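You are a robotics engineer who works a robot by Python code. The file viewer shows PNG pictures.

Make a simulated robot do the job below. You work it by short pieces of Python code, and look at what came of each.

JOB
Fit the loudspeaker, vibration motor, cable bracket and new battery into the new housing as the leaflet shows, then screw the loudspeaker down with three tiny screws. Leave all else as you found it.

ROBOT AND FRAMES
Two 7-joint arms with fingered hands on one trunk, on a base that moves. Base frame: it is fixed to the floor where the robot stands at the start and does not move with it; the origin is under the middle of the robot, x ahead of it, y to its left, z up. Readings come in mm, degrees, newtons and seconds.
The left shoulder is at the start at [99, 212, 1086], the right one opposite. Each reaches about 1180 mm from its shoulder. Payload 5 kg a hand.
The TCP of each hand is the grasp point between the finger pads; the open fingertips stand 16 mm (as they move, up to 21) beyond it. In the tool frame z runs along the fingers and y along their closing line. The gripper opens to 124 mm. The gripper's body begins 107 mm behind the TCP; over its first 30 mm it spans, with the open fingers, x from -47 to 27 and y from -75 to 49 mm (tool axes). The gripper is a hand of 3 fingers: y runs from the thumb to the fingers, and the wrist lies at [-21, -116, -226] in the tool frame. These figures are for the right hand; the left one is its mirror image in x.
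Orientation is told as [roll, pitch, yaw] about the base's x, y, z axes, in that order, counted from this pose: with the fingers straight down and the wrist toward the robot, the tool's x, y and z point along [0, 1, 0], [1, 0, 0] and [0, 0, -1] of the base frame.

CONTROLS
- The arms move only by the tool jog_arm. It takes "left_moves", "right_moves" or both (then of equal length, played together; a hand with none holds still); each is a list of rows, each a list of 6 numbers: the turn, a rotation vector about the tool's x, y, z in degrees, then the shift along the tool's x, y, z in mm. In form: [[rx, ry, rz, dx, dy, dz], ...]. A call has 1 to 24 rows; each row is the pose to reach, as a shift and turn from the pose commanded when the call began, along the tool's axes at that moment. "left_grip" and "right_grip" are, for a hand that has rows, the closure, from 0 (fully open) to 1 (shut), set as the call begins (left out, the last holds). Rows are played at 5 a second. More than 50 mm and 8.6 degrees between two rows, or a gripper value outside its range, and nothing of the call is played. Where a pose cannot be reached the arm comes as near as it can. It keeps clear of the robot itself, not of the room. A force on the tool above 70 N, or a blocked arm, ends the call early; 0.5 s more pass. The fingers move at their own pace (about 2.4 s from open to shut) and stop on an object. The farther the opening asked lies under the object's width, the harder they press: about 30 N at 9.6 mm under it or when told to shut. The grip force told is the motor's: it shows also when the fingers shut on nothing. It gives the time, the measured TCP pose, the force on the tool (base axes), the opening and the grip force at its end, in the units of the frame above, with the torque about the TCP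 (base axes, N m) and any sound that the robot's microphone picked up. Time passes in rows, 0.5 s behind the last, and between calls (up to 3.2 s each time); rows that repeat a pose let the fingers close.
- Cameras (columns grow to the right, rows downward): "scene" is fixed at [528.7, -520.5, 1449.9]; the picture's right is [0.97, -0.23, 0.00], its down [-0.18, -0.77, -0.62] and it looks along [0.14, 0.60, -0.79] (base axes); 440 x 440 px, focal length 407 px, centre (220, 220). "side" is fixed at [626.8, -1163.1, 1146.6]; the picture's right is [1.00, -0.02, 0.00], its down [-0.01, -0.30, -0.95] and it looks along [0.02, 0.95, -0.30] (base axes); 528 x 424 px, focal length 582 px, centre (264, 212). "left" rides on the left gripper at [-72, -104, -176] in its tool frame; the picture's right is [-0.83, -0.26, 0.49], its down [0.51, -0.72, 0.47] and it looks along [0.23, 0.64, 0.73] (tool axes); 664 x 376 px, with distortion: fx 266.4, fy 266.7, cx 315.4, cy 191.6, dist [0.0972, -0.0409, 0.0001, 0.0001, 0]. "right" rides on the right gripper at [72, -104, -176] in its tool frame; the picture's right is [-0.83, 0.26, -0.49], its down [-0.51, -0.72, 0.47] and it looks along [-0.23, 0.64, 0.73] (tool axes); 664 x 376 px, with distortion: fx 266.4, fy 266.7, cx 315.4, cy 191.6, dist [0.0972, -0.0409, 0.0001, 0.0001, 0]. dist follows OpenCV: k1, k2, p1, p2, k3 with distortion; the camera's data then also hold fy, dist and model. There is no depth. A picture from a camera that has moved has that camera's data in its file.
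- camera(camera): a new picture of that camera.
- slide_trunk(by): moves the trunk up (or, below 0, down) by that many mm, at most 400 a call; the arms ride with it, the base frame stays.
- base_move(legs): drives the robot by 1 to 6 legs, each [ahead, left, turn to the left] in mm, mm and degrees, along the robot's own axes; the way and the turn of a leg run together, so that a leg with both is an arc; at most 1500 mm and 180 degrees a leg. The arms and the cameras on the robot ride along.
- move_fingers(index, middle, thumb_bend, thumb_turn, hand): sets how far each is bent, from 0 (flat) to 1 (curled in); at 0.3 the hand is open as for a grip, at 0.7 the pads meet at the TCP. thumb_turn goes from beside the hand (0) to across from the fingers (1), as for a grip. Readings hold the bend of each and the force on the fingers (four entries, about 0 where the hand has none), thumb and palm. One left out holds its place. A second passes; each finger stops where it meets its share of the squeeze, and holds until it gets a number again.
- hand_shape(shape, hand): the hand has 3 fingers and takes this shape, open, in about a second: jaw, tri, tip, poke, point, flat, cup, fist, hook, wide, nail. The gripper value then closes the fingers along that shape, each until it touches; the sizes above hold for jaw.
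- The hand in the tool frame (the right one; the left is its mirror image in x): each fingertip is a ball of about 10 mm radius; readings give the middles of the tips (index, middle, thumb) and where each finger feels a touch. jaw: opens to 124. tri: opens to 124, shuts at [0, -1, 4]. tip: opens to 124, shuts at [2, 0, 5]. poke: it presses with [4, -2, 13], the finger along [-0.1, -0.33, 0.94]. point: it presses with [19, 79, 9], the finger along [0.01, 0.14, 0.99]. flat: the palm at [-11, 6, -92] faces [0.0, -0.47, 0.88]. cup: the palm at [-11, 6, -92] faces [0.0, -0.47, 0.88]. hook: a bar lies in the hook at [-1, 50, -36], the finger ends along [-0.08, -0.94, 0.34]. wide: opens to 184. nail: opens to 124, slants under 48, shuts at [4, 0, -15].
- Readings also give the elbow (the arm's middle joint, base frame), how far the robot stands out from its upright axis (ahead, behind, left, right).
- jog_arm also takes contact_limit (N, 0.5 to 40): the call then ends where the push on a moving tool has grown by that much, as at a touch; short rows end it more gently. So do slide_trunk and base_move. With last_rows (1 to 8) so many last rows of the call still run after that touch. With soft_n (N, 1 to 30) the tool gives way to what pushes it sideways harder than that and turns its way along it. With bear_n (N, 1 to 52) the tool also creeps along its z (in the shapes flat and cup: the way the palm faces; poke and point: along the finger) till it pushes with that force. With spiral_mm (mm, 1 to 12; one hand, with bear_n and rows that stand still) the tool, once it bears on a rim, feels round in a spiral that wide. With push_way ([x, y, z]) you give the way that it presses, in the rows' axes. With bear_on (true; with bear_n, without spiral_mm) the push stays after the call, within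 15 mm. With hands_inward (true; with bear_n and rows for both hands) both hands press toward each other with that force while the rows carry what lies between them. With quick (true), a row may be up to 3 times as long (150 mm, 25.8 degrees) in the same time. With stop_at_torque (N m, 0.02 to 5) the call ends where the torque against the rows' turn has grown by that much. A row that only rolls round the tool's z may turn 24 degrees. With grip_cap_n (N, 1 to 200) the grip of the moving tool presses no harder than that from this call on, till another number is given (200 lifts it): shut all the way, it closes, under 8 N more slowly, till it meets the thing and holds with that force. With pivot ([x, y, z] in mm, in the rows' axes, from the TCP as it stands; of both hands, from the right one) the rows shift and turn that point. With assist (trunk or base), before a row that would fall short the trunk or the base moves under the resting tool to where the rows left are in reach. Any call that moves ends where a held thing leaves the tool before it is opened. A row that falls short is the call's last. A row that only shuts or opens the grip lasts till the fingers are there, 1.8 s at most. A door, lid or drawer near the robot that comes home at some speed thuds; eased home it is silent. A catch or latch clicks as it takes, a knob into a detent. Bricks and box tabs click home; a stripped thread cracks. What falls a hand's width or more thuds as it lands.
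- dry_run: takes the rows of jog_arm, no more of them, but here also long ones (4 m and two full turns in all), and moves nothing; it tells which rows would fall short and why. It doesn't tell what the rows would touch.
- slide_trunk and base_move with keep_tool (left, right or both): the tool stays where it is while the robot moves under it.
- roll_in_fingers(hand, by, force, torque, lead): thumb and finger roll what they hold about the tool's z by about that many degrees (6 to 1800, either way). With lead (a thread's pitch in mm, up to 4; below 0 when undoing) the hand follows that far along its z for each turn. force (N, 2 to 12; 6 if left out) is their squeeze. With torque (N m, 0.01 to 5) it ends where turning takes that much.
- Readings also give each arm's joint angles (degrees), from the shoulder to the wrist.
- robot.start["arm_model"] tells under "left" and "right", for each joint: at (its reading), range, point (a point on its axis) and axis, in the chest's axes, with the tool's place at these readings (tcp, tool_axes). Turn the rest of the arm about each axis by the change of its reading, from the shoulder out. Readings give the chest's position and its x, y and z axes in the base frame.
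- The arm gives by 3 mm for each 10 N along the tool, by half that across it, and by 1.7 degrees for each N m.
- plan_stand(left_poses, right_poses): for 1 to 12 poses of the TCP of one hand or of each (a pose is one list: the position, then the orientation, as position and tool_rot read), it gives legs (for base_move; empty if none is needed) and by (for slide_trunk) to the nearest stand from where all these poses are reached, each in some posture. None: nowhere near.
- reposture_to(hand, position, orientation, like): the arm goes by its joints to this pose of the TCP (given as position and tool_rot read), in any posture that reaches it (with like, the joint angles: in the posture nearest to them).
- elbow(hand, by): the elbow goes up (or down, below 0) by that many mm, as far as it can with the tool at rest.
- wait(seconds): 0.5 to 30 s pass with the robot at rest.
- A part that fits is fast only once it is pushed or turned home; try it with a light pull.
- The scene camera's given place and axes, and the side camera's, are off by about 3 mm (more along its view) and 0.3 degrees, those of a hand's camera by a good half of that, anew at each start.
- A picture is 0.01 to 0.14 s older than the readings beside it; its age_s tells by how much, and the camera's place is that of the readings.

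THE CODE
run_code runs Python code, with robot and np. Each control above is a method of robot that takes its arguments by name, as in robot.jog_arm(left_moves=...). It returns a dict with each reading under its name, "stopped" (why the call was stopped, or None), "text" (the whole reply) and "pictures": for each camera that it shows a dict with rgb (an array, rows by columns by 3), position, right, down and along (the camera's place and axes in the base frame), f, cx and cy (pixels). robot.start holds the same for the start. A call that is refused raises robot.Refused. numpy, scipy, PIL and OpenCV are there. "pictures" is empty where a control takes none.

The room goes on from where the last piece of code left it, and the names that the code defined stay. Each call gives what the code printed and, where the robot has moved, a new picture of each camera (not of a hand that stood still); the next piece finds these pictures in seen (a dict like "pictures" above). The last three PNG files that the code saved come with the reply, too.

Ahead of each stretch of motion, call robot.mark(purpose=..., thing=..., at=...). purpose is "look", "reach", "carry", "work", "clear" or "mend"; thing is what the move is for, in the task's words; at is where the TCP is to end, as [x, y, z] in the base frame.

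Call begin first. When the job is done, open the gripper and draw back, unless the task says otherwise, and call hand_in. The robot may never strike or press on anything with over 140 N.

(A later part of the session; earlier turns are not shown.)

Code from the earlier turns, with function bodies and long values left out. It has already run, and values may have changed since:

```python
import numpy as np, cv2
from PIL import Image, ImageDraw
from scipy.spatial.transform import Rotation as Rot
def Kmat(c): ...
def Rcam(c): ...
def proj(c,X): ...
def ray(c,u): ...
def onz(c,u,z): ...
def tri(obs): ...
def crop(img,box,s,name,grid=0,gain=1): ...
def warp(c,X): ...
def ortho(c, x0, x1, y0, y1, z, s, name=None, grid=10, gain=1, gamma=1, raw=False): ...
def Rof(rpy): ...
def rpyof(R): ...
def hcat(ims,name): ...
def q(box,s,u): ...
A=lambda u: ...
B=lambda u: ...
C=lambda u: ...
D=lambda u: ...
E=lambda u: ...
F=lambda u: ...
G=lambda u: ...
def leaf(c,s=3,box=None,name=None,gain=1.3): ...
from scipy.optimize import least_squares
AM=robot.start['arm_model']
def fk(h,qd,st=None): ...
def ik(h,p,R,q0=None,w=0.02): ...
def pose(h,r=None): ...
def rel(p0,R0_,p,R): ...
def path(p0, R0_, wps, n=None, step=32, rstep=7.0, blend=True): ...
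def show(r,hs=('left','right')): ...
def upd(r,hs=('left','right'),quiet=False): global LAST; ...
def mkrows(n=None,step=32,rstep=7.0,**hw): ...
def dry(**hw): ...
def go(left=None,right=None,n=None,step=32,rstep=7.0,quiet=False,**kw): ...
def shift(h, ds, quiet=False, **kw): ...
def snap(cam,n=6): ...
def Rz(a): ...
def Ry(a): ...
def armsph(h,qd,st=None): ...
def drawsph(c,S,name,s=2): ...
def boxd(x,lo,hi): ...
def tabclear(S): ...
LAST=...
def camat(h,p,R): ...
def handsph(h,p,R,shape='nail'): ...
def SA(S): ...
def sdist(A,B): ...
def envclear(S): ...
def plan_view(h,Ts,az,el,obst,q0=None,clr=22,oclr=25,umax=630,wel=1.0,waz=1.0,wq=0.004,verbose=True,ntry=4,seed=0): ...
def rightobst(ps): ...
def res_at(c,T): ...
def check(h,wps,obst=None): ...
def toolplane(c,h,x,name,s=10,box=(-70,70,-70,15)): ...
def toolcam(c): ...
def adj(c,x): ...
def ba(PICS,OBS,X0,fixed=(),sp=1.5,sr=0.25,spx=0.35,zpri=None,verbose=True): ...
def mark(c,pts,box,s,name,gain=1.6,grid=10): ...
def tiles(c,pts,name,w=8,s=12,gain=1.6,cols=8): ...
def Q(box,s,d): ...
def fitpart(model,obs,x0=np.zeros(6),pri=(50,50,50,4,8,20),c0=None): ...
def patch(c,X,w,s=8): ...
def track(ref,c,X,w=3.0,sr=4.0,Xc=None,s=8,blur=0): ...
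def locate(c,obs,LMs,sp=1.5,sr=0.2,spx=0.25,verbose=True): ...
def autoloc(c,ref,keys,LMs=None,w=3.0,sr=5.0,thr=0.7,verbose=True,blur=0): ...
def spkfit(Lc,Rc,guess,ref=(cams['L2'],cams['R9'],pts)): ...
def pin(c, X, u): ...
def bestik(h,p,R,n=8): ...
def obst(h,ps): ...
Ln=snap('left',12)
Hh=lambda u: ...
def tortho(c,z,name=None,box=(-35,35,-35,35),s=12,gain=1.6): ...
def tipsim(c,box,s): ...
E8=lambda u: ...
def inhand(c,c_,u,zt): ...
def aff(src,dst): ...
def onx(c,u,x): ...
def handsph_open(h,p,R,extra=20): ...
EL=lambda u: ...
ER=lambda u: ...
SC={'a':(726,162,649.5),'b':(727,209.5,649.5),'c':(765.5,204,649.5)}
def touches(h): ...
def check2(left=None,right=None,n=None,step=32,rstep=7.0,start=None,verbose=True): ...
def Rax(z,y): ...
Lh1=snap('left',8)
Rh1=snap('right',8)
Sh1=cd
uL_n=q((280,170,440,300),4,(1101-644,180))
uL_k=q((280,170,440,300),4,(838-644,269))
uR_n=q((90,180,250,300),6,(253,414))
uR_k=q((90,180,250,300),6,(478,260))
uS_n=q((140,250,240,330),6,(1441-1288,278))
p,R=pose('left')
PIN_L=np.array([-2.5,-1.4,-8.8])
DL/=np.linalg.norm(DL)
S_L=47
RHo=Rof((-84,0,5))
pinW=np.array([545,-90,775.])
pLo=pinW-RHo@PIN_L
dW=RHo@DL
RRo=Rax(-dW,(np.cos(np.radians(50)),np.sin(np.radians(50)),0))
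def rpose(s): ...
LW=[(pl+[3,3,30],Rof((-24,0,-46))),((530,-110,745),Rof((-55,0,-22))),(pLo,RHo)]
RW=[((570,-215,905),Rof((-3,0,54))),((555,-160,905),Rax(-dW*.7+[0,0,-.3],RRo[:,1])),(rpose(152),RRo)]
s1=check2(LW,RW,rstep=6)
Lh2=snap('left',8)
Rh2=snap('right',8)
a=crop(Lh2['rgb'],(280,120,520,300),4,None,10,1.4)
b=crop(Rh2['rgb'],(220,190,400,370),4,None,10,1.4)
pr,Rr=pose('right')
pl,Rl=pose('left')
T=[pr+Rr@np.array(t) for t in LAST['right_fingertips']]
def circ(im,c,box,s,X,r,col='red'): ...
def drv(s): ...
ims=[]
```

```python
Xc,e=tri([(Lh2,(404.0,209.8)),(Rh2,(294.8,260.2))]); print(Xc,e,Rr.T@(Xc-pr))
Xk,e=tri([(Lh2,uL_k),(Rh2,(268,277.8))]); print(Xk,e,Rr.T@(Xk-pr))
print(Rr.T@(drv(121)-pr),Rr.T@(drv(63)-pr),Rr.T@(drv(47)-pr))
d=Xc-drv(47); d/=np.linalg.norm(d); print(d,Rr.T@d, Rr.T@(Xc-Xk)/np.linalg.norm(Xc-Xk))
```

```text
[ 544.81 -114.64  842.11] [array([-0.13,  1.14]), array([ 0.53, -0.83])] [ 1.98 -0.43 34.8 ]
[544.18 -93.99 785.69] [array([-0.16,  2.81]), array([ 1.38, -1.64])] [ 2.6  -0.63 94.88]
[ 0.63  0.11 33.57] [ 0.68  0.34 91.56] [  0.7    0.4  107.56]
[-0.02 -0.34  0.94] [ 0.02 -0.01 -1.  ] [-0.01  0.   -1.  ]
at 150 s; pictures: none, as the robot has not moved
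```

```python
robot.mark(purpose='reach',thing='screwdriver',at=[float(x) for x in pr+Rr@np.array([0.5,0.5,54])])
r=upd(robot.jog_arm(right_moves=[[0,0,0,0.3,0.3,14],[0,0,0,0.5,0.5,32],[0,0,0,0.5,0.5,47],[0,0,0,0.5,0.5,54]]),('right',))
Lh3=snap('left',8); Rh3=snap('right',8)
pr,Rr=pose('right'); pl,Rl=pose('left')
T=[pr+Rr@np.array(t) for t in LAST['right_fingertips']]
ims=[]
for c,box,s in ((Lh3,(320,160,430,270),8),(Rh3,(270,200,360,290),9)):
    im=mark(c,{'0':pr+Rr@np.array([1.4,-1,5]),'c':pr+Rr@np.array([1.4,-1,-19.5]),'k':pr+Rr@np.array([1.4,-1,38])},box,s,None,1.4)
    circ(im,c,box,s,T[0],9.5); circ(im,c,box,s,T[2],11); ims.append(im)
hcat(ims,'a.png')
```

```text
t 151.2 stopped: None
  right [546.2, -106.4, 824.5] [13.6, -14.6, 46.3] F [-0.2, 0.5, 0.0] T [-0.03, 0.01, 0.03] w 23.3 g 0.0 ff [0.0, 0.0, 0.0, 0.0, 0.0, 0.0]
     tips [[1.7, 22.0, 6.1], [-12.9, -3.6, -55.7], [0.0, -23.5, 3.7]] q [39.2, 46.4, -19.7, 130.6, 65.6, -60.2, -0.4]
   > left_touch: [[-2.4, 1.9, -7.9], -, [-3.4, -5.8, -8.0]]
   > right joints allow a turn about the tool's z of: [80.0, -200.0]
at 151 s; pictures: scene, right, side, a.png
```

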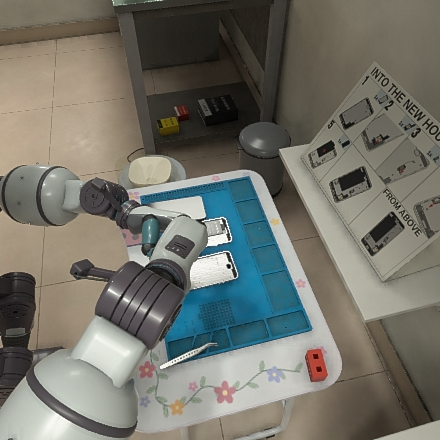

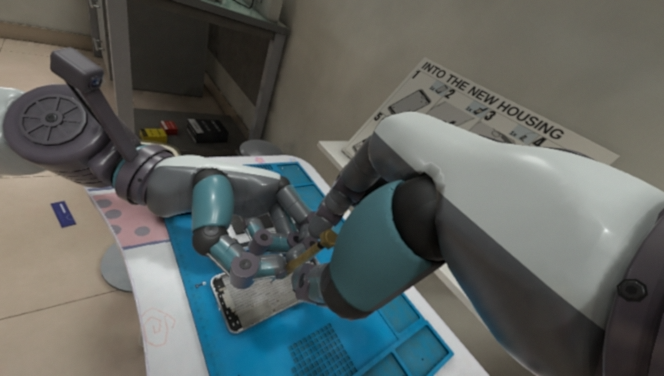

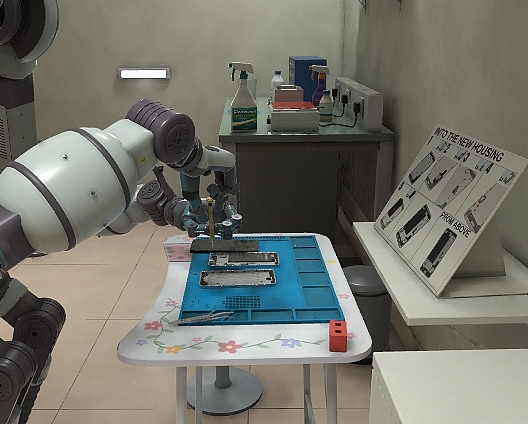

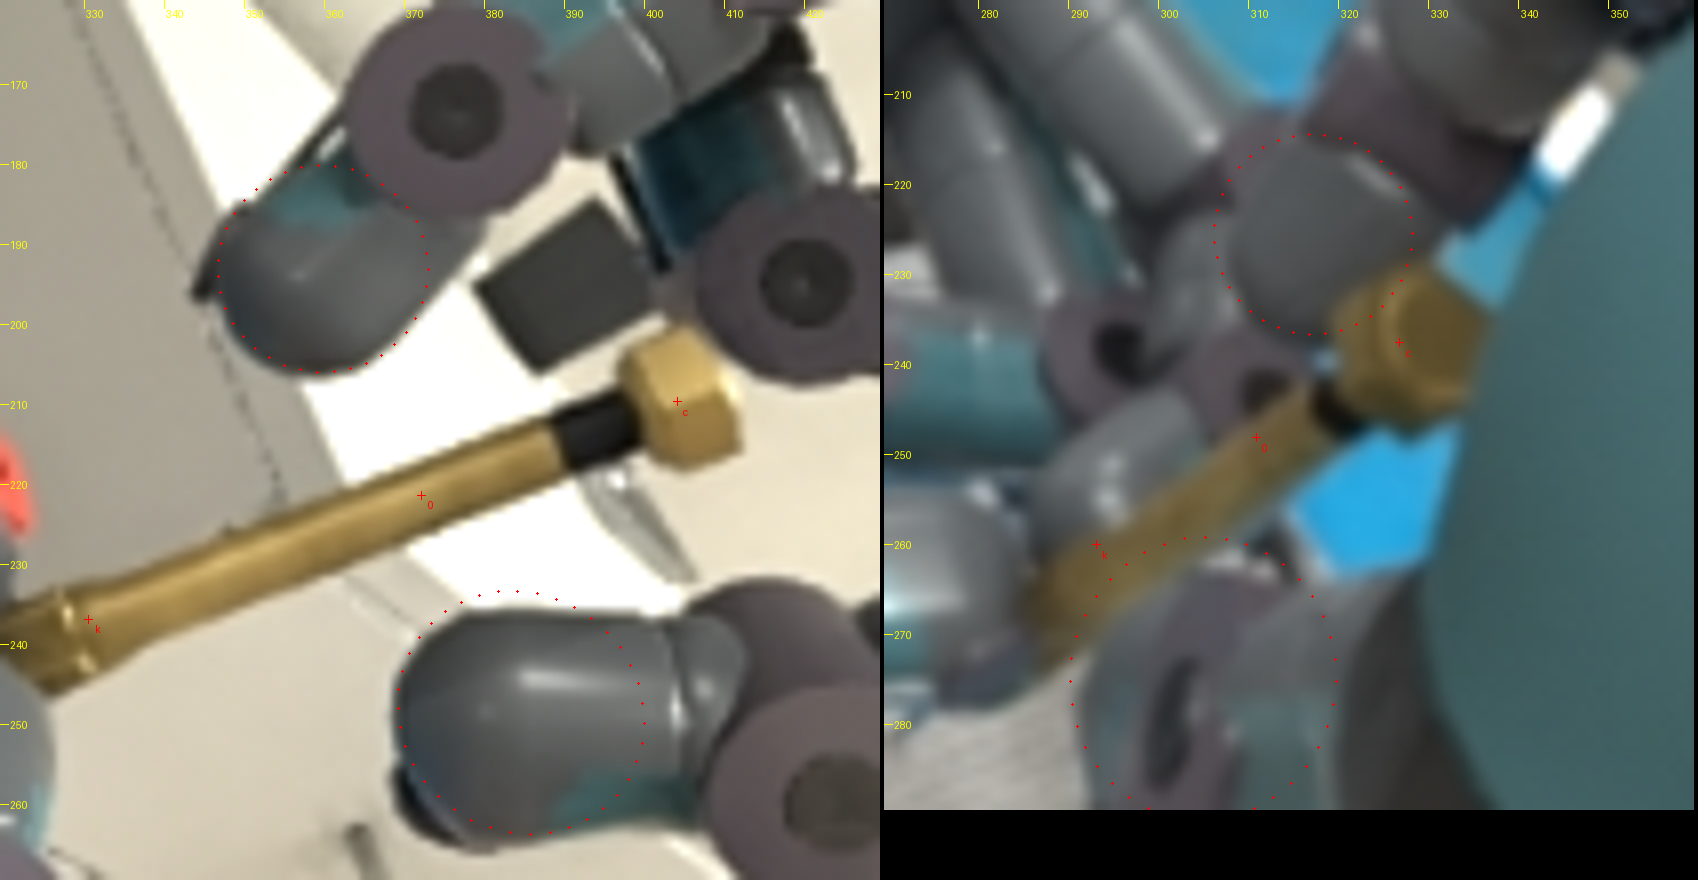

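```python
r=upd(robot.jog_arm(right_moves=[[0,0,0,0,0,0]]*3,right_grip=1.0,grip_cap_n=8))
Lh4=snap('left',8); Rh4=snap('right',8)
hcat([crop(Lh4['rgb'],(320,160,430,270),8,None,10,1.4),crop(Rh4['rgb'],(270,200,360,290),9,None,10,1.6)],'a.png')
```

```text
t 153.4 stopped: None
  left [548.4, -98.5, 770.0] [-84.1, -0.1, 4.9] F [-0.7, 0.1, -0.3] T [-0.01, -0.05, 0.0] w 0.3 g 14.1 ff [12.2, 0.0, 0.0, 0.0, 11.9, 0.0]
     tips [[-6.2, 9.4, -14.6], [12.4, -3.1, -71.5], [-3.4, -12.7, -15.9]] q [18.7, 13.5, -22.6, 117.1, 63.1, -26.4, 32.1]
  right [546.3, -106.5, 824.8] [13.6, -14.6, 46.3] F [1.0, 0.3, 0.0] T [0.03, 0.04, 0.01] w 0.0 g 7.4 ff [9.2, 0.0, 0.1, 0.0, 9.3, 0.1]
     tips [[4.2, 4.8, 5.3], [-12.8, -4.5, -69.4], [-0.6, -16.7, 4.3]] q [39.2, 46.4, -19.7, 130.7, 65.6, -60.2, -0.4]
   > left_mean force: [-0.12, -0.06, -0.86]
   > left_touch: [[-4.3, 2.3, -8.3], -, [-4.9, -6.2, -9.2]]
   > right_mean force: [0.28, -0.01, 0.31]
   > right_touch: [[1.3, -1.5, 5.2], -, [-1.2, -7.9, 3.7]]
   > right joints allow a turn about the tool's z of: [80.0, -200.0]
at 153 s; pictures: scene, right, side, a.png
```

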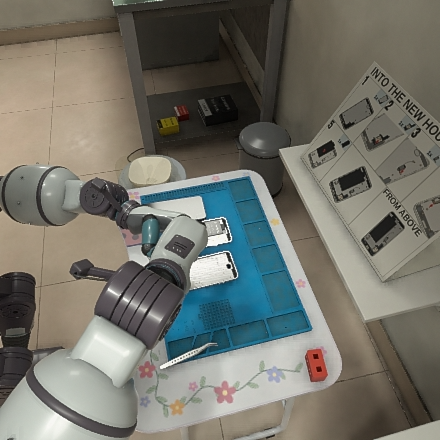

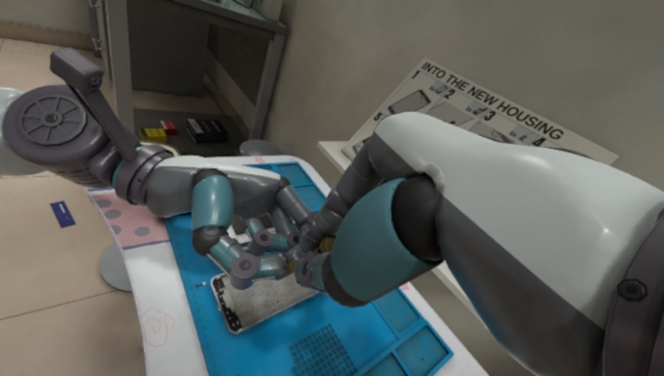

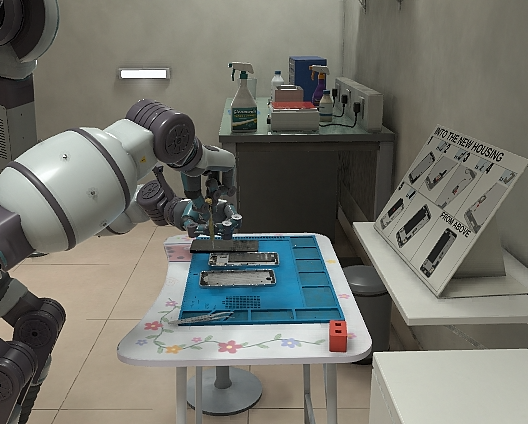

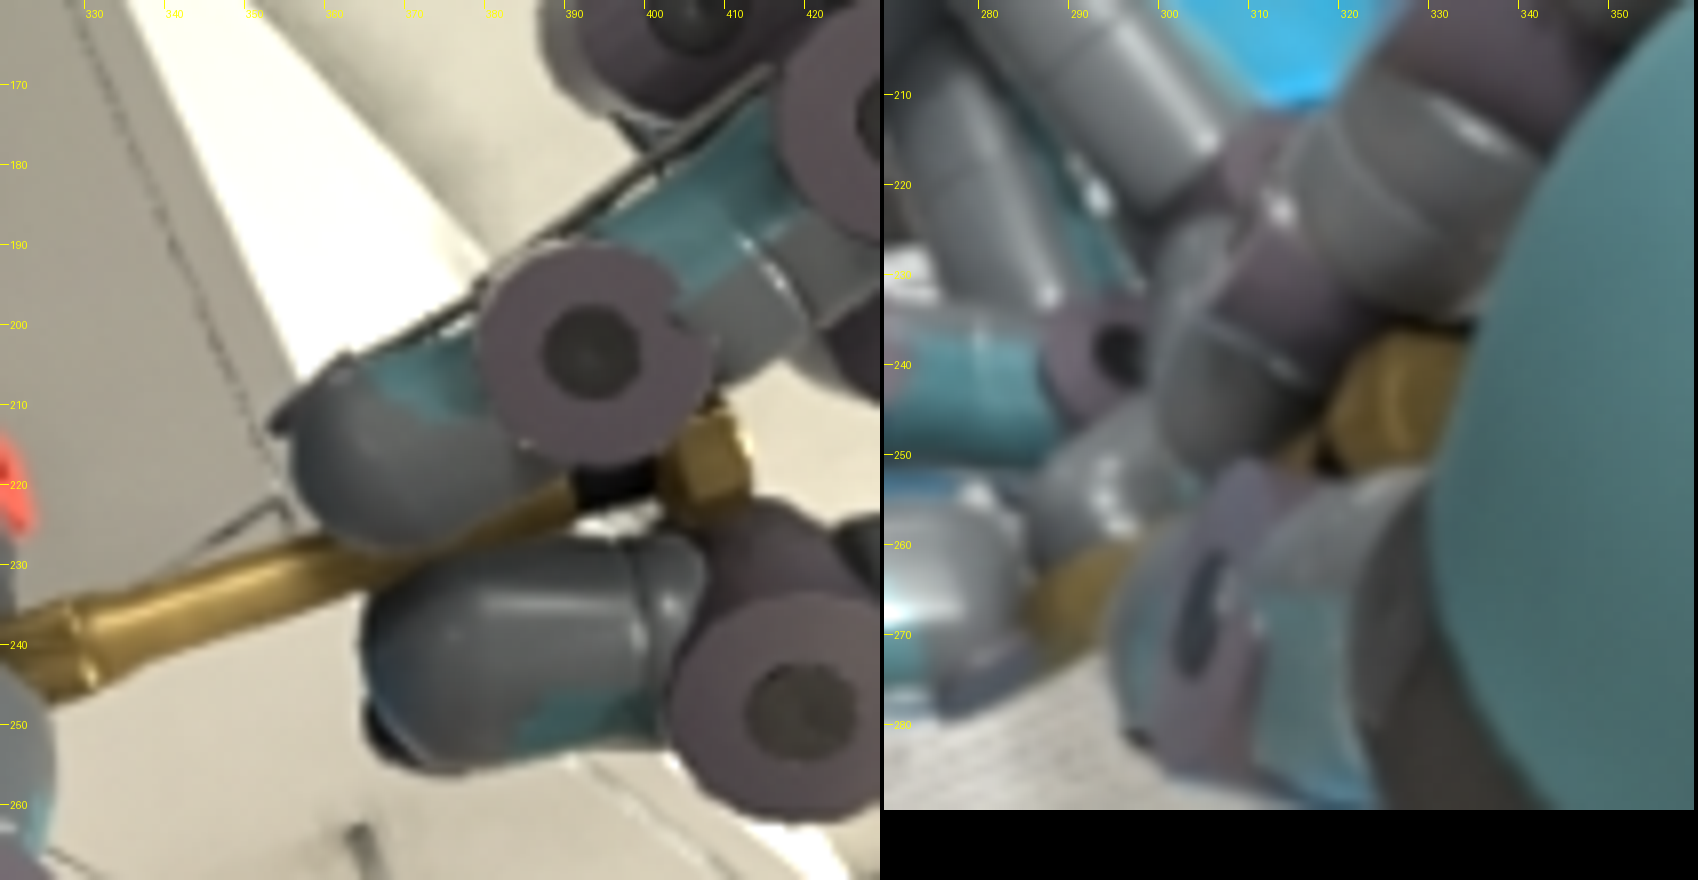

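```python
robot.mark(purpose='reach',thing='screwdriver',at=[float(x) for x in pose('right')[0]+pose('right')[1]@np.array([1.5,4,0])])
r=upd(robot.jog_arm(right_moves=[[0,0,0,0.8,2,0],[0,0,0,1.5,4,0]]))
Lh5=snap('left',8); Rh5=snap('right',8)
hcat([crop(Lh5['rgb'],(320,160,430,270),8,None,10,1.4),crop(Rh5['rgb'],(270,200,360,290),9,None,10,1.6)],'a.png')
```

```text
t 154.3 stopped: None
  left [548.7, -98.0, 770.2] [-84.1, -0.1, 4.9] F [1.6, 2.0, 0.1] T [-0.01, 0.04, -0.02] w 0.3 g 14.4 ff [13.8, 0.0, 0.1, 0.0, 11.4, 0.0]
     tips [[-6.2, 9.4, -14.6], [12.4, -3.1, -71.5], [-3.4, -12.7, -15.9]] q [18.8, 13.5, -22.5, 117.1, 63.1, -26.4, 32.2]
  right [548.6, -104.2, 825.4] [13.5, -14.5, 46.3] F [-1.3, -1.8, 0.5] T [-0.1, 0.05, -0.02] w 0.0 g 8.2 ff [8.9, 0.0, 0.0, 0.0, 11.0, 0.1]
     tips [[4.2, 4.8, 5.3], [-12.9, -2.9, -70.2], [-0.4, -17.2, 3.9]] q [40.0, 45.9, -20.2, 130.6, 65.1, -60.7, 0.1]
   > left_touch: [[-5.9, 2.6, -9.0], -, [-3.9, -5.1, -11.0]]
   > right_touch: [[0.9, -1.8, 5.4], -, [-1.4, -8.5, 3.9]]
   > right joints allow a turn about the tool's z of: [80.0, -200.0]
at 154 s; pictures: scene, right, side, a.png
```

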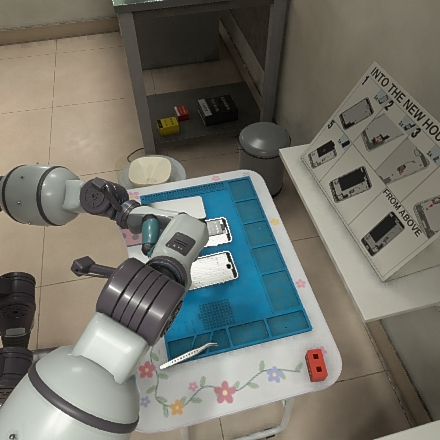

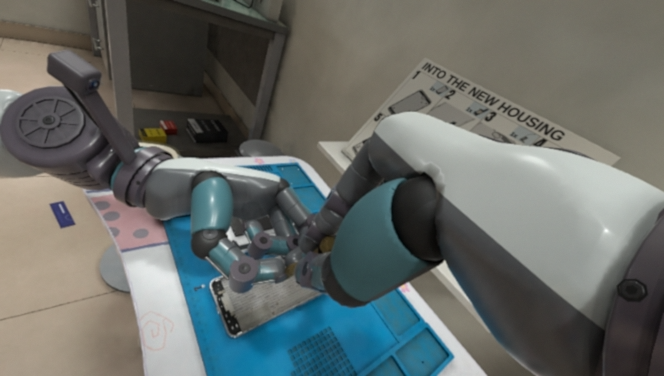

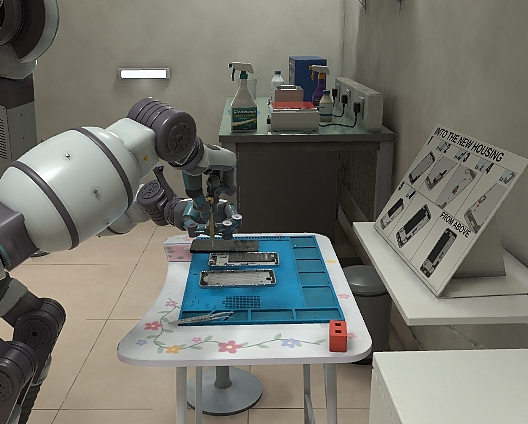

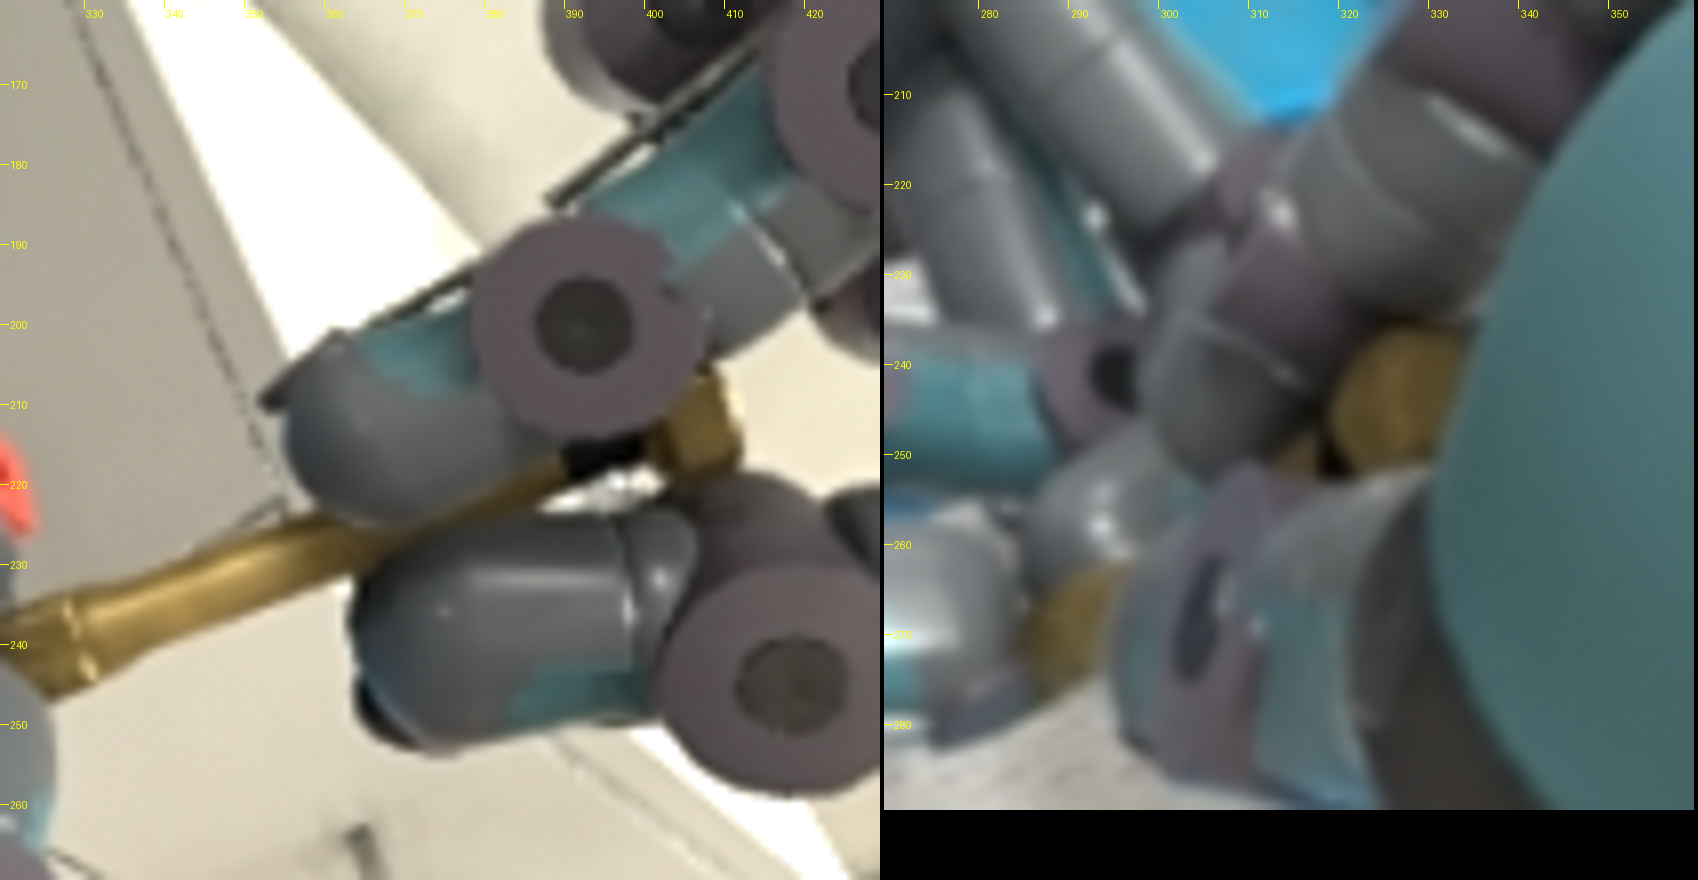

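```python
pl,Rl=pose('left')
robot.mark(purpose='clear',thing='screwdriver',at=[float(x) for x in pl+Rl@np.array([0,0,-35])])
r=upd(robot.jog_arm(left_moves=[[0,0,0,0,0,0],[0,0,0,0,0,0],[0,0,0,0,0,0],[0,0,0,0,0,-6],[0,0,0,0,0,-20],[0,0,0,0,0,-35]],left_grip=0.82))
Lh6=snap('left',8); Rh6=snap('right',8); Sh6=snap('side',8)
hcat([crop(Lh6['rgb'],(260,160,430,300),5,None,10,1.4),crop(Rh6['rgb'],(230,220,340,320),7,None,10,1.4)],'a.png')
```

```text
t 157.1 stopped: None
  left [543.8, -64.5, 774.6] [-84.1, -0.1, 4.9] F [0.0, 0.3, -0.3] T [-0.05, 0.01, 0.02] w 23.8 g 0.0 ff [0.1, 0.1, 0.0, 0.0, 0.0, 0.1]
     tips [[-5.2, 20.9, -14.3], [13.2, -4.9, -56.4], [-3.4, -22.6, -16.0]] q [18.0, 17.7, -21.0, 118.6, 67.9, -25.6, 31.1]
  right [548.6, -104.3, 825.1] [13.6, -14.6, 46.3] F [0.4, -0.2, -0.5] T [-0.01, 0.01, 0.01] w 0.0 g 3.3 ff [5.8, 0.0, 0.0, 0.0, 5.9, 0.0]
     tips [[4.2, 4.8, 5.3], [-12.8, -3.6, -66.6], [-0.5, -16.0, 4.4]] q [39.9, 45.9, -20.2, 130.5, 65.2, -60.6, 0.0]
   > right_touch: [[1.2, -1.6, 5.2], -, [-0.4, -8.6, 4.3]]
   > left joints allow a turn about the tool's z of: [0.0, -140.0]
at 157 s; pictures: scene, left, side, a.png
```

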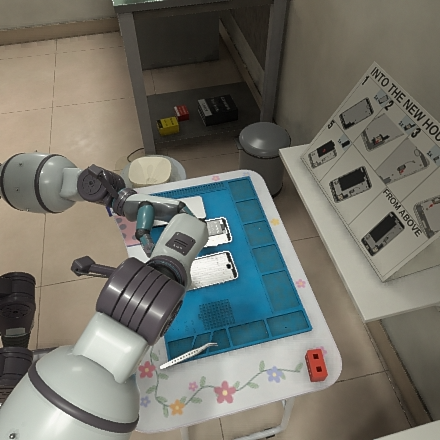

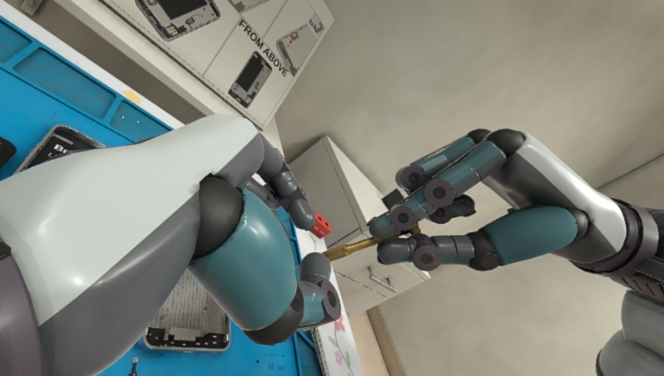

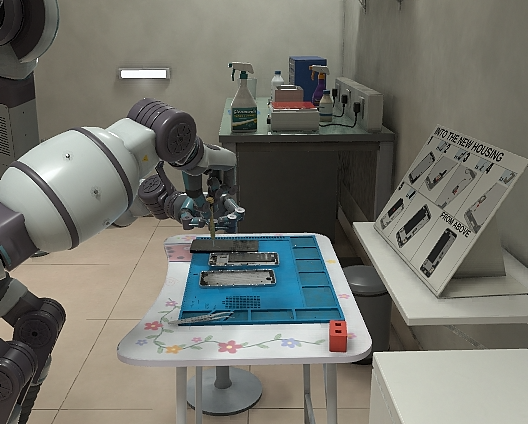

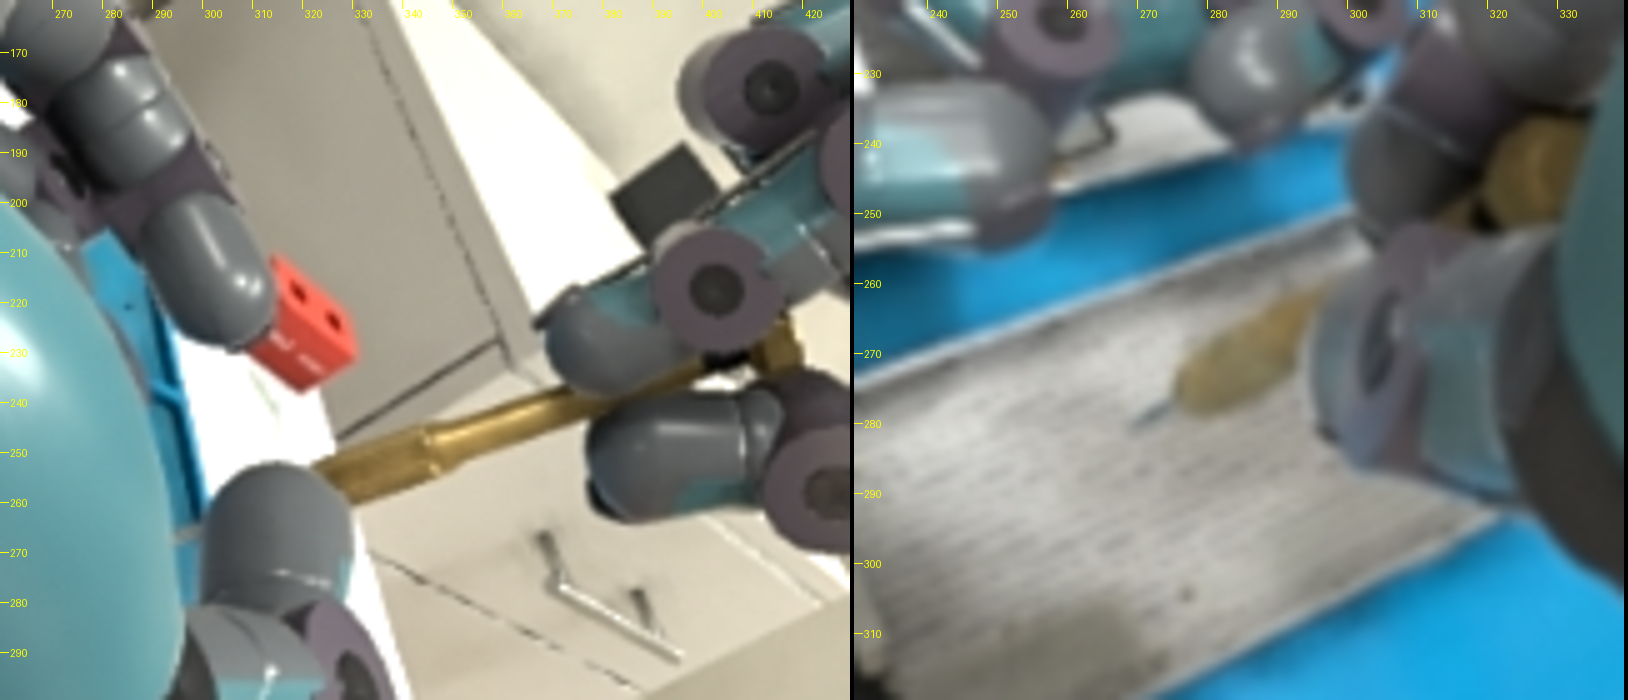

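```python
t=toolcam(Rh6)
def onzt(t,u,z):
    d=ray(t,u); p=np.array(t['position']); return p+d*(z-p[2])/d[2]
print(onzt(t,(268.5,281),101),onzt(t,(276,277),78))
TIP=np.array([1.0,-6.0,101.])
def rp(tip,R): return np.array(tip,float)-R@TIP
Rw=Rof((0,0,50))
SCa=np.array([726,162,649.5])
ob=obst('right',[(rp(SCa+[0,0,20],Rw),Rw),(rp(SCa,Rw),Rw)])+[(SCa+[0,0,z],6) for z in (10,30,50,70,90)]
for az,el in ((170,30),(140,30),(110,30),(200,30)):
    o=plan_view('left',[SCa+[-6,-6,0],SCa+[6,6,0],SCa+[0,0,14],SCa+[-6,6,0],SCa+[6,-6,0]],az,el,ob,clr=14,ntry=3)
```

```text
[ -1.45  -2.57 101.  ] [-0.96 -4.34 78.  ]
{'p': [805.32, 289.49, 680.84], 'rpy': [-30.26, -45.07, 18.92], 'cam': [601.14, 247.5, 740.2], 'res': 0.35, 'az': 145.6, 'el': 30.15, 'u': [[631.73, 346.55], [575.16, 332.15], [598.64, 307.07], [598.36, 350.14], [606.34, 329.32]], 'env': 13.84, 'obs': 72.36, 'q': [31.21, 20.19, -4.23, 93.95, 15.79, -6.33, 25.31], 'elbow': [119.95, 374.48, 740.88], 'cost': 11.02}
{'p': [791.04, 292.99, 589.32], 'rpy': [-17.58, -18.29, 8.09], 'cam': [636.57, 255.38, 736.63], 'res': 0.34, 'az': 133.76, 'el': 33.11, 'u': [[629.95, 185.96], [568.0, 178.78], [607.07, 150.75], [594.72, 194.68], [600.52, 170.57]], 'env': 21.92, 'obs': 96.17, 'q': [37.66, 26.86, -11.78, 90.37, 24.37, -34.28, 23.72], 'elbow': [167.12, 421.41, 767.84], 'cost': 8.61}
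{'p': [775.58, 279.73, 555.61], 'rpy': [-25.67, -6.95, 12.34], 'cam': [649.88, 263.84, 731.46], 'res': 0.33, 'az': 126.78, 'el': 31.91, 'u': [[630.92, 191.86], [571.49, 174.74], [623.64, 152.34], [595.87, 195.59], [604.32, 171.12]], 'env': 17.69, 'obs': 92.54, 'q': [39.44, 28.21, -14.32, 86.45, 33.79, -38.83, 28.35], 'elbow': [179.16, 430.12, 774.98], 'cost': 8.67}
{'p': [806.81, 291.96, 661.38], 'rpy': [-36.81, -39.58, 23.69], 'cam': [606.81, 256.39, 736.96], 'res': 0.35, 'az': 141.62, 'el': 29.11, 'u': [[632.59, 350.41], [575.61, 331.05], [605.61, 308.97], [598.9, 350.74], [607.27, 331.25]], 'env': 13.54, 'obs': 88.98, 'q': [31.8, 20.72, -4.72, 91.63, 21.37, -7.28, 27.06], 'elbow': [124.51, 378.34, 742.73], 'cost': 19.98}
at 157 s; pictures: none, as the robot has not moved
```

```python
import time
def view2(Ts,az,el,ob,h='left',q0=None,clr=14,oclr=18,ntry=10,seed=0,waz=0.0,wel=0.3,wres=40,umax=640,wq=0.003,top=4,sd=25):
    Ts=np.array(Ts,float); T=Ts.mean(0); qc=np.array(LAST[h+'_joint angles']); rg=np.array(AM[h]['range'])
    def f(qd,out=False):
        p,R,pts=fk(h,qd); c=camat(h,p,R); S=armsph(h,qd)+handsph(h,p,R)
        u=proj(c,Ts); v=c['position']-T
        a=np.degrees(np.arctan2(v[1],v[0])); e=np.degrees(np.arcsin(v[2]/np.linalg.norm(v)))
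        ec=envclear(S); oc=sdist(S,ob).min(1)
        body=np.array([np.hypot(x[0]-30,x[1])-r-150 for x,r in S[2:]])
        u=np.clip(u,-500,1500)
        rr=np.r_[res_at(c,T)*wres,waz*0.08*((a-az+180)%360-180),wel*0.1*(e-el),2*np.maximum(0,clr-ec),2*np.maximum(0,oclr-oc),np.maximum(0,-body)*.3,
            .3*np.maximum(0,u[:,0]-umax),.3*np.maximum(0,400-u[:,0]),.3*np.maximum(0,u[:,1]-358),.3*np.maximum(0,18-u[:,1]),wq*(qd-qc),
            .3*np.maximum(0,qd-rg[:,1]+8),.3*np.maximum(0,rg[:,0]+8-qd)]
        if out: return dict(p=p,R=R,rpy=rpyof(R),cam=c['position'],res=res_at(c,T),az=a,el=e,u=proj(c,T),env=ec.min(),obs=oc.min(),q=qd,elbow=pts[3])
        return rr
    rs=np.random.RandomState(seed); best=[]
    for k in range(ntry):
        x0=np.array(q0[k%len(q0)] if q0 is not None else qc,float)+(rs.randn(7)*sd if k>=len(q0 or [0]) else 0)
        s=least_squares(f,np.clip(x0,rg[:,0]+2,rg[:,1]-2),bounds=(rg[:,0],rg[:,1]),max_nfev=70); o=f(s.x,True); o['cost']=s.cost; best.append(o)
    best.sort(key=lambda b:b['cost'])
    for o in best[:top]: print({k:(np.round(v,2 if k=='res' else 0).tolist()) for k,v in o.items() if k!='R'})
    return best
t0=time.time()
qLn=Ln['st']['left_joint angles']; print(qLn)
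TsA=[SCa+[-5,-5,0],SCa+[5,5,0],SCa+[0,0,10],SCa+[-5,5,0],SCa+[5,-5,0]]
B=view2(TsA,170,35,ob,q0=[qLn,[37.66,26.86,-11.78,90.37,24.37,-34.28,23.72]],ntry=10,top=6,sd=15)
print(time.time()-t0)
```

```text
[43.4, 23.2, -23.3, 98.0, -25.3, -58.9, 11.7]
{'p': [786.0, 336.0, 631.0], 'rpy': [35.0, -20.0, 8.0], 'cam': [675.0, 160.0, 692.0], 'res': 0.14, 'az': -178.0, 'el': 38.0, 'u': [577.0, 52.0], 'env': 14.0, 'obs': 18.0, 'q': [42.0, 16.0, -18.0, 93.0, -39.0, -64.0, 30.0], 'elbow': [203.0, 331.0, 742.0], 'cost': 16.0}
{'p': [797.0, 330.0, 626.0], 'rpy': [33.0, -19.0, 3.0], 'cam': [672.0, 167.0, 695.0], 'res': 0.15, 'az': 175.0, 'el': 39.0, 'u': [579.0, 48.0], 'env': 14.0, 'obs': 18.0, 'q': [49.0, 30.0, -36.0, 93.0, -26.0, -67.0, 42.0], 'elbow': [243.0, 434.0, 798.0], 'cost': 18.0}
{'p': [711.0, 304.0, 541.0], 'rpy': [6.0, 24.0, 10.0], 'cam': [702.0, 210.0, 735.0], 'res': 0.19, 'az': 117.0, 'el': 58.0, 'u': [610.0, 41.0], 'env': 14.0, 'obs': 22.0, 'q': [50.0, 18.0, -12.0, 82.0, 12.0, -87.0, 16.0], 'elbow': [261.0, 354.0, 770.0], 'cost': 31.0}
{'p': [749.0, 308.0, 550.0], 'rpy': [6.0, 6.0, 8.0], 'cam': [677.0, 207.0, 727.0], 'res': 0.2, 'az': 138.0, 'el': 49.0, 'u': [604.0, 44.0], 'env': 14.0, 'obs': 39.0, 'q': [48.0, 30.0, -26.0, 88.0, 14.0, -68.0, 32.0], 'elbow': [239.0, 438.0, 799.0], 'cost': 33.0}
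{'p': [744.0, 307.0, 548.0], 'rpy': [5.0, 6.0, 10.0], 'cam': [676.0, 206.0, 727.0], 'res': 0.2, 'az': 139.0, 'el': 48.0, 'u': [603.0, 45.0], 'env': 13.0, 'obs': 39.0, 'q': [45.0, 23.0, -17.0, 89.0, 9.0, -70.0, 26.0], 'elbow': [223.0, 392.0, 769.0], 'cost': 33.0}
{'p': [764.0, 307.0, 554.0], 'rpy': [4.0, -3.0, 9.0], 'cam': [665.0, 207.0, 718.0], 'res': 0.2, 'az': 144.0, 'el': 41.0, 'u': [604.0, 46.0], 'env': 14.0, 'obs': 48.0, 'q': [41.0, 20.0, -12.0, 90.0, 3.0, -61.0, 23.0], 'elbow': [200.0, 366.0, 752.0], 'cost': 34.0}
8.2279794216156
at 157 s; pictures: none, as the robot has not moved
```

```python
TsA=[SCa+[-6,-6,0],SCa+[6,6,0],SCa+[0,0,16],SCa+[-6,6,0],SCa+[6,-6,0]]
B=view2(TsA,170,35,ob,q0=[B[0]['q'],B[1]['q'],qLn],ntry=4,top=3,sd=10,clr=22,oclr=30)
oA=B[0]
cA=camat('left',oA['p'],oA['R']); print([proj(cA,np.array(v,float)).round() for v in SC.values()])
pl,Rl=pose('left'); pr,Rr=pose('right')
LW=[((560,70,800),Rof((-58,-5,5))),((680,255,785),Rof((-10,-15,3))),(oA['p']+[-10,0,55],oA['R']@Rot.from_euler('y',-4,degrees=True).as_matrix()),(oA['p'],oA['R'])]
RW=[((565,-90,835),Rof((8,-9,48))),((640,20,830),Rof((2,-2,50))),(rp(SCa+[-8,-15,45],Rw),Rw),(rp(SCa+[0,0,14],Rw),Rw)]
s1=check2(LW,RW)
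```

```text
{'p': [738.0, 340.0, 672.0], 'rpy': [41.0, -28.0, 15.0], 'cam': [652.0, 142.0, 700.0], 'res': 0.19, 'az': -165.0, 'el': 32.0, 'u': [588.0, 50.0], 'env': 22.0, 'obs': 30.0, 'q': [46.0, 28.0, -37.0, 99.0, -44.0, -85.0, 48.0], 'elbow': [221.0, 414.0, 779.0], 'cost': 29.0}
{'p': [757.0, 338.0, 664.0], 'rpy': [38.0, -28.0, 9.0], 'cam': [649.0, 154.0, 700.0], 'res': 0.19, 'az': -174.0, 'el': 31.0, 'u': [586.0, 46.0], 'env': 22.0, 'obs': 30.0, 'q': [40.0, 21.0, -25.0, 99.0, -46.0, -70.0, 40.0], 'elbow': [186.0, 372.0, 751.0], 'cost': 29.0}
{'p': [760.0, 338.0, 663.0], 'rpy': [37.0, -28.0, 9.0], 'cam': [649.0, 155.0, 700.0], 'res': 0.19, 'az': -175.0, 'el': 31.0, 'u': [586.0, 46.0], 'env': 22.0, 'obs': 30.0, 'q': [40.0, 21.0, -24.0, 99.0, -45.0, -69.0, 40.0], 'elbow': [185.0, 372.0, 751.0], 'cost': 29.0}
[array([601.,  56.]), array([451., 176.]), array([459., 102.])]
24 ikerr,env,mutual [(0, 85, 64), (0, 97, 71), (0, 109, 78), (0, 124, 85), (0, 134, 92), (0, 137, 100), (0, 137, 106), (0, 136, 112), (0, 134, 118), (0, 132, 125), (0, 130, 132), (0, 128, 138), (0, 123, 135), (0, 117, 125), (0, 109, 112), (0, 102, 99), (0, 94, 87), (0, 87, 75), (0, 81, 63), (0, 75, 51), (0, 69, 46), (0, 59, 40), (0, 44, 38), (0, 22, 34)] {'left': [44.0, 25.0, -32.0, 99.0, -46.0, -82.0, 45.0], 'right': [72.0, 10.0, -50.0, 93.0, 36.0, -75.0, 5.0]}
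at 157 s; pictures: none, as the robot has not moved
```

```python
oA=B[1]
LW=[((560,70,800),Rof((-58,-5,5))),((680,255,785),Rof((-10,-15,3))),(oA['p']+[-10,0,55],oA['R']@Rot.from_euler('y',-4,degrees=True).as_matrix()),(oA['p']+[0,0,3],oA['R'])]
RW=[((565,-90,835),Rof((8,-9,48))),((640,20,830),Rof((2,-2,50))),(rp(SCa+[-4,-22,45],Rw),Rw),(rp(SCa+[0,0,18],Rw),Rw)]
s1=check2(LW,RW)
robot.mark(purpose='reach',thing='first tiny screw',at=[float(x) for x in RW[-1][0]])
r=go(left=LW,right=RW,right_grip=1.0,grip_cap_n=10)
La1=snap('left',8); Ra1=snap('right',8)
crop(La1['rgb'],(0,0,664,376),2,'a.png',50,1.2)
```

```text
23 ikerr,env,mutual [(0, 85, 64), (0, 97, 71), (0, 109, 77), (0, 124, 84), (0, 134, 90), (0, 137, 98), (0, 137, 104), (0, 135, 109), (0, 134, 115), (0, 132, 121), (0, 130, 127), (0, 126, 133), (0, 122, 131), (0, 115, 121), (0, 105, 109), (0, 96, 96), (0, 87, 84), (0, 80, 73), (0, 73, 63), (0, 68, 55), (0, 59, 47), (0, 45, 41), (0, 24, 36)] {'left': [42.0, 25.0, -30.0, 99.0, -43.0, -74.0, 44.0], 'right': [72.0, 10.0, -49.0, 94.0, 36.0, -76.0, 5.0]}
t 162.3 stopped: None
  left [757.9, 339.0, 667.0] [37.9, -27.6, 9.1] F [-1.0, 0.3, -0.2] T [0.03, -0.01, -0.03] w 23.7 g 0.0 ff [0.0, 0.1, 0.0, 0.0, 0.1, 0.0]
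     tips [[-5.2, 20.9, -14.3], [13.2, -4.9, -56.4], [-3.4, -22.6, -16.0]] q [42.2, 25.5, -29.7, 99.3, -43.1, -73.5, 43.7]
  right [729.9, 169.7, 769.5] [0.4, -0.2, 50.0] F [-0.3, 0.8, 0.0] T [0.01, 0.02, 0.01] w 0.0 g 4.5 ff [6.6, 0.1, 0.1, 0.0, 6.4, 0.0]
     tips [[4.2, 4.8, 5.3], [-13.5, -3.0, -68.0], [-0.5, -16.0, 4.4]] q [72.4, 9.8, -49.6, 93.9, 36.5, -75.5, 5.3]
   > right_touch: [[-0.2, -1.3, 4.2], -, [-1.3, -7.8, 4.0]]
   > left joints allow a turn about the tool's z of: [130.0, -50.0]
   > right joints allow a turn about the tool's z of: [110.0, -180.0]
at 162 s; pictures: scene, right, left, side, a.png
```

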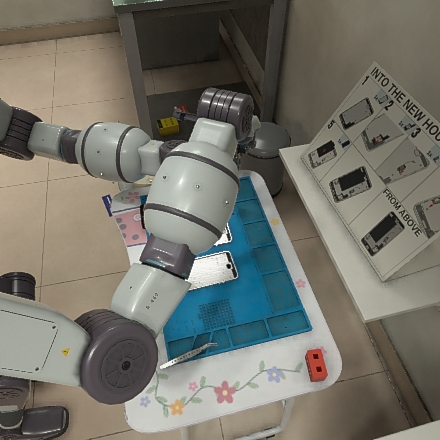

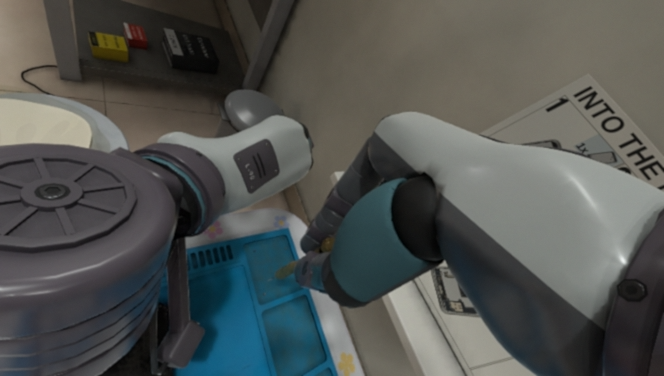

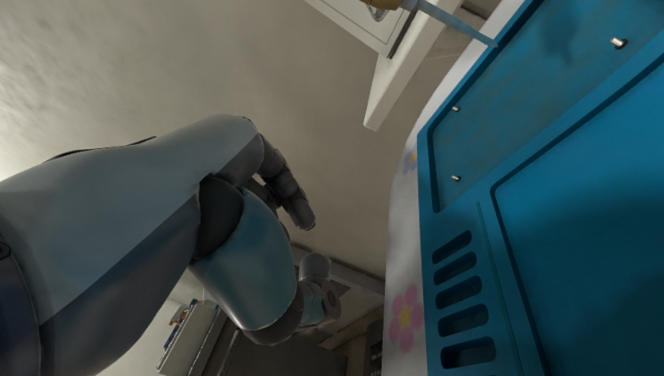

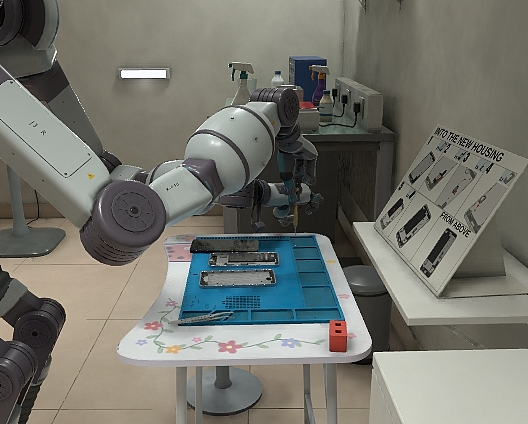

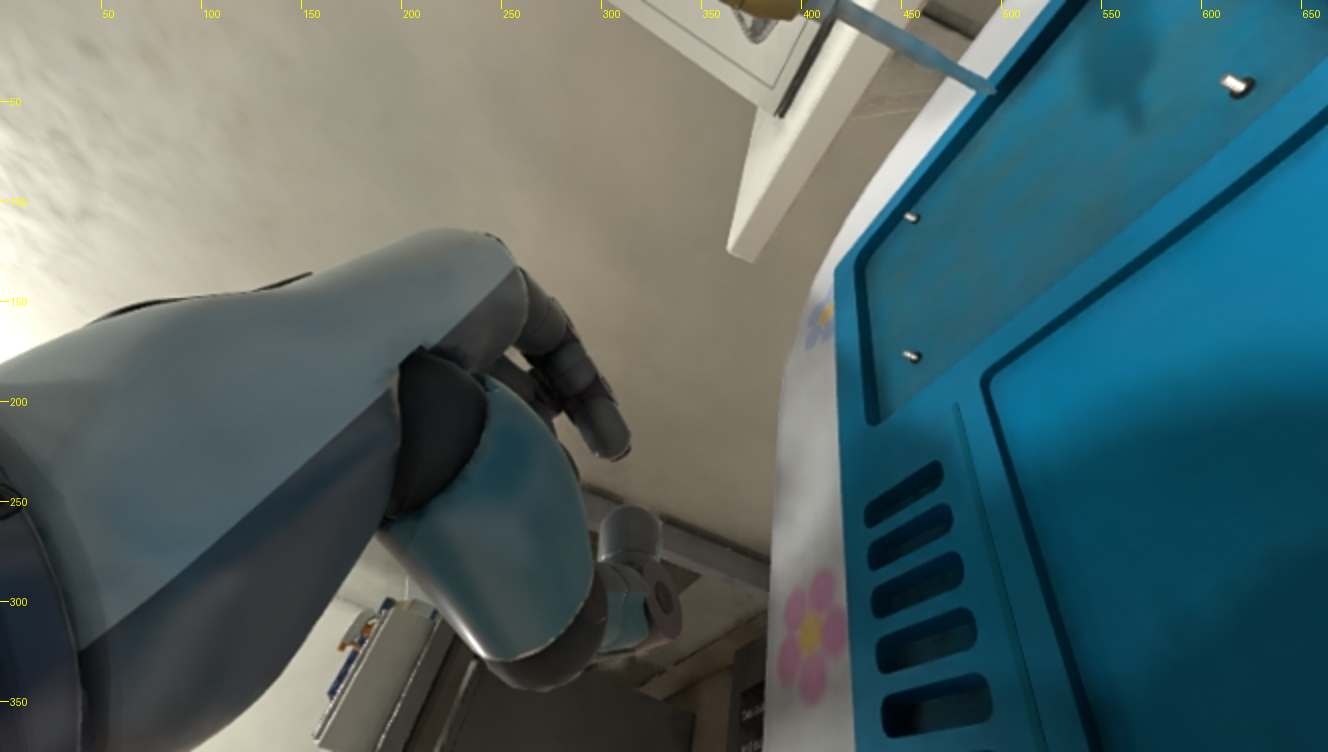

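```python
La1=snap('left',16); Ra1=snap('right',16)
a=crop(La1['rgb'],(465,20,515,60),12,None,10,1.6); b=crop(La1['rgb'],(598,22,638,62),12,None,10,1.3); c=crop(Ra1['rgb'],(245,228,305,310),8,None,10,2.0)
hcat([a,b,c],'a.png')
```

```text
at 162 s; pictures: a.png
```

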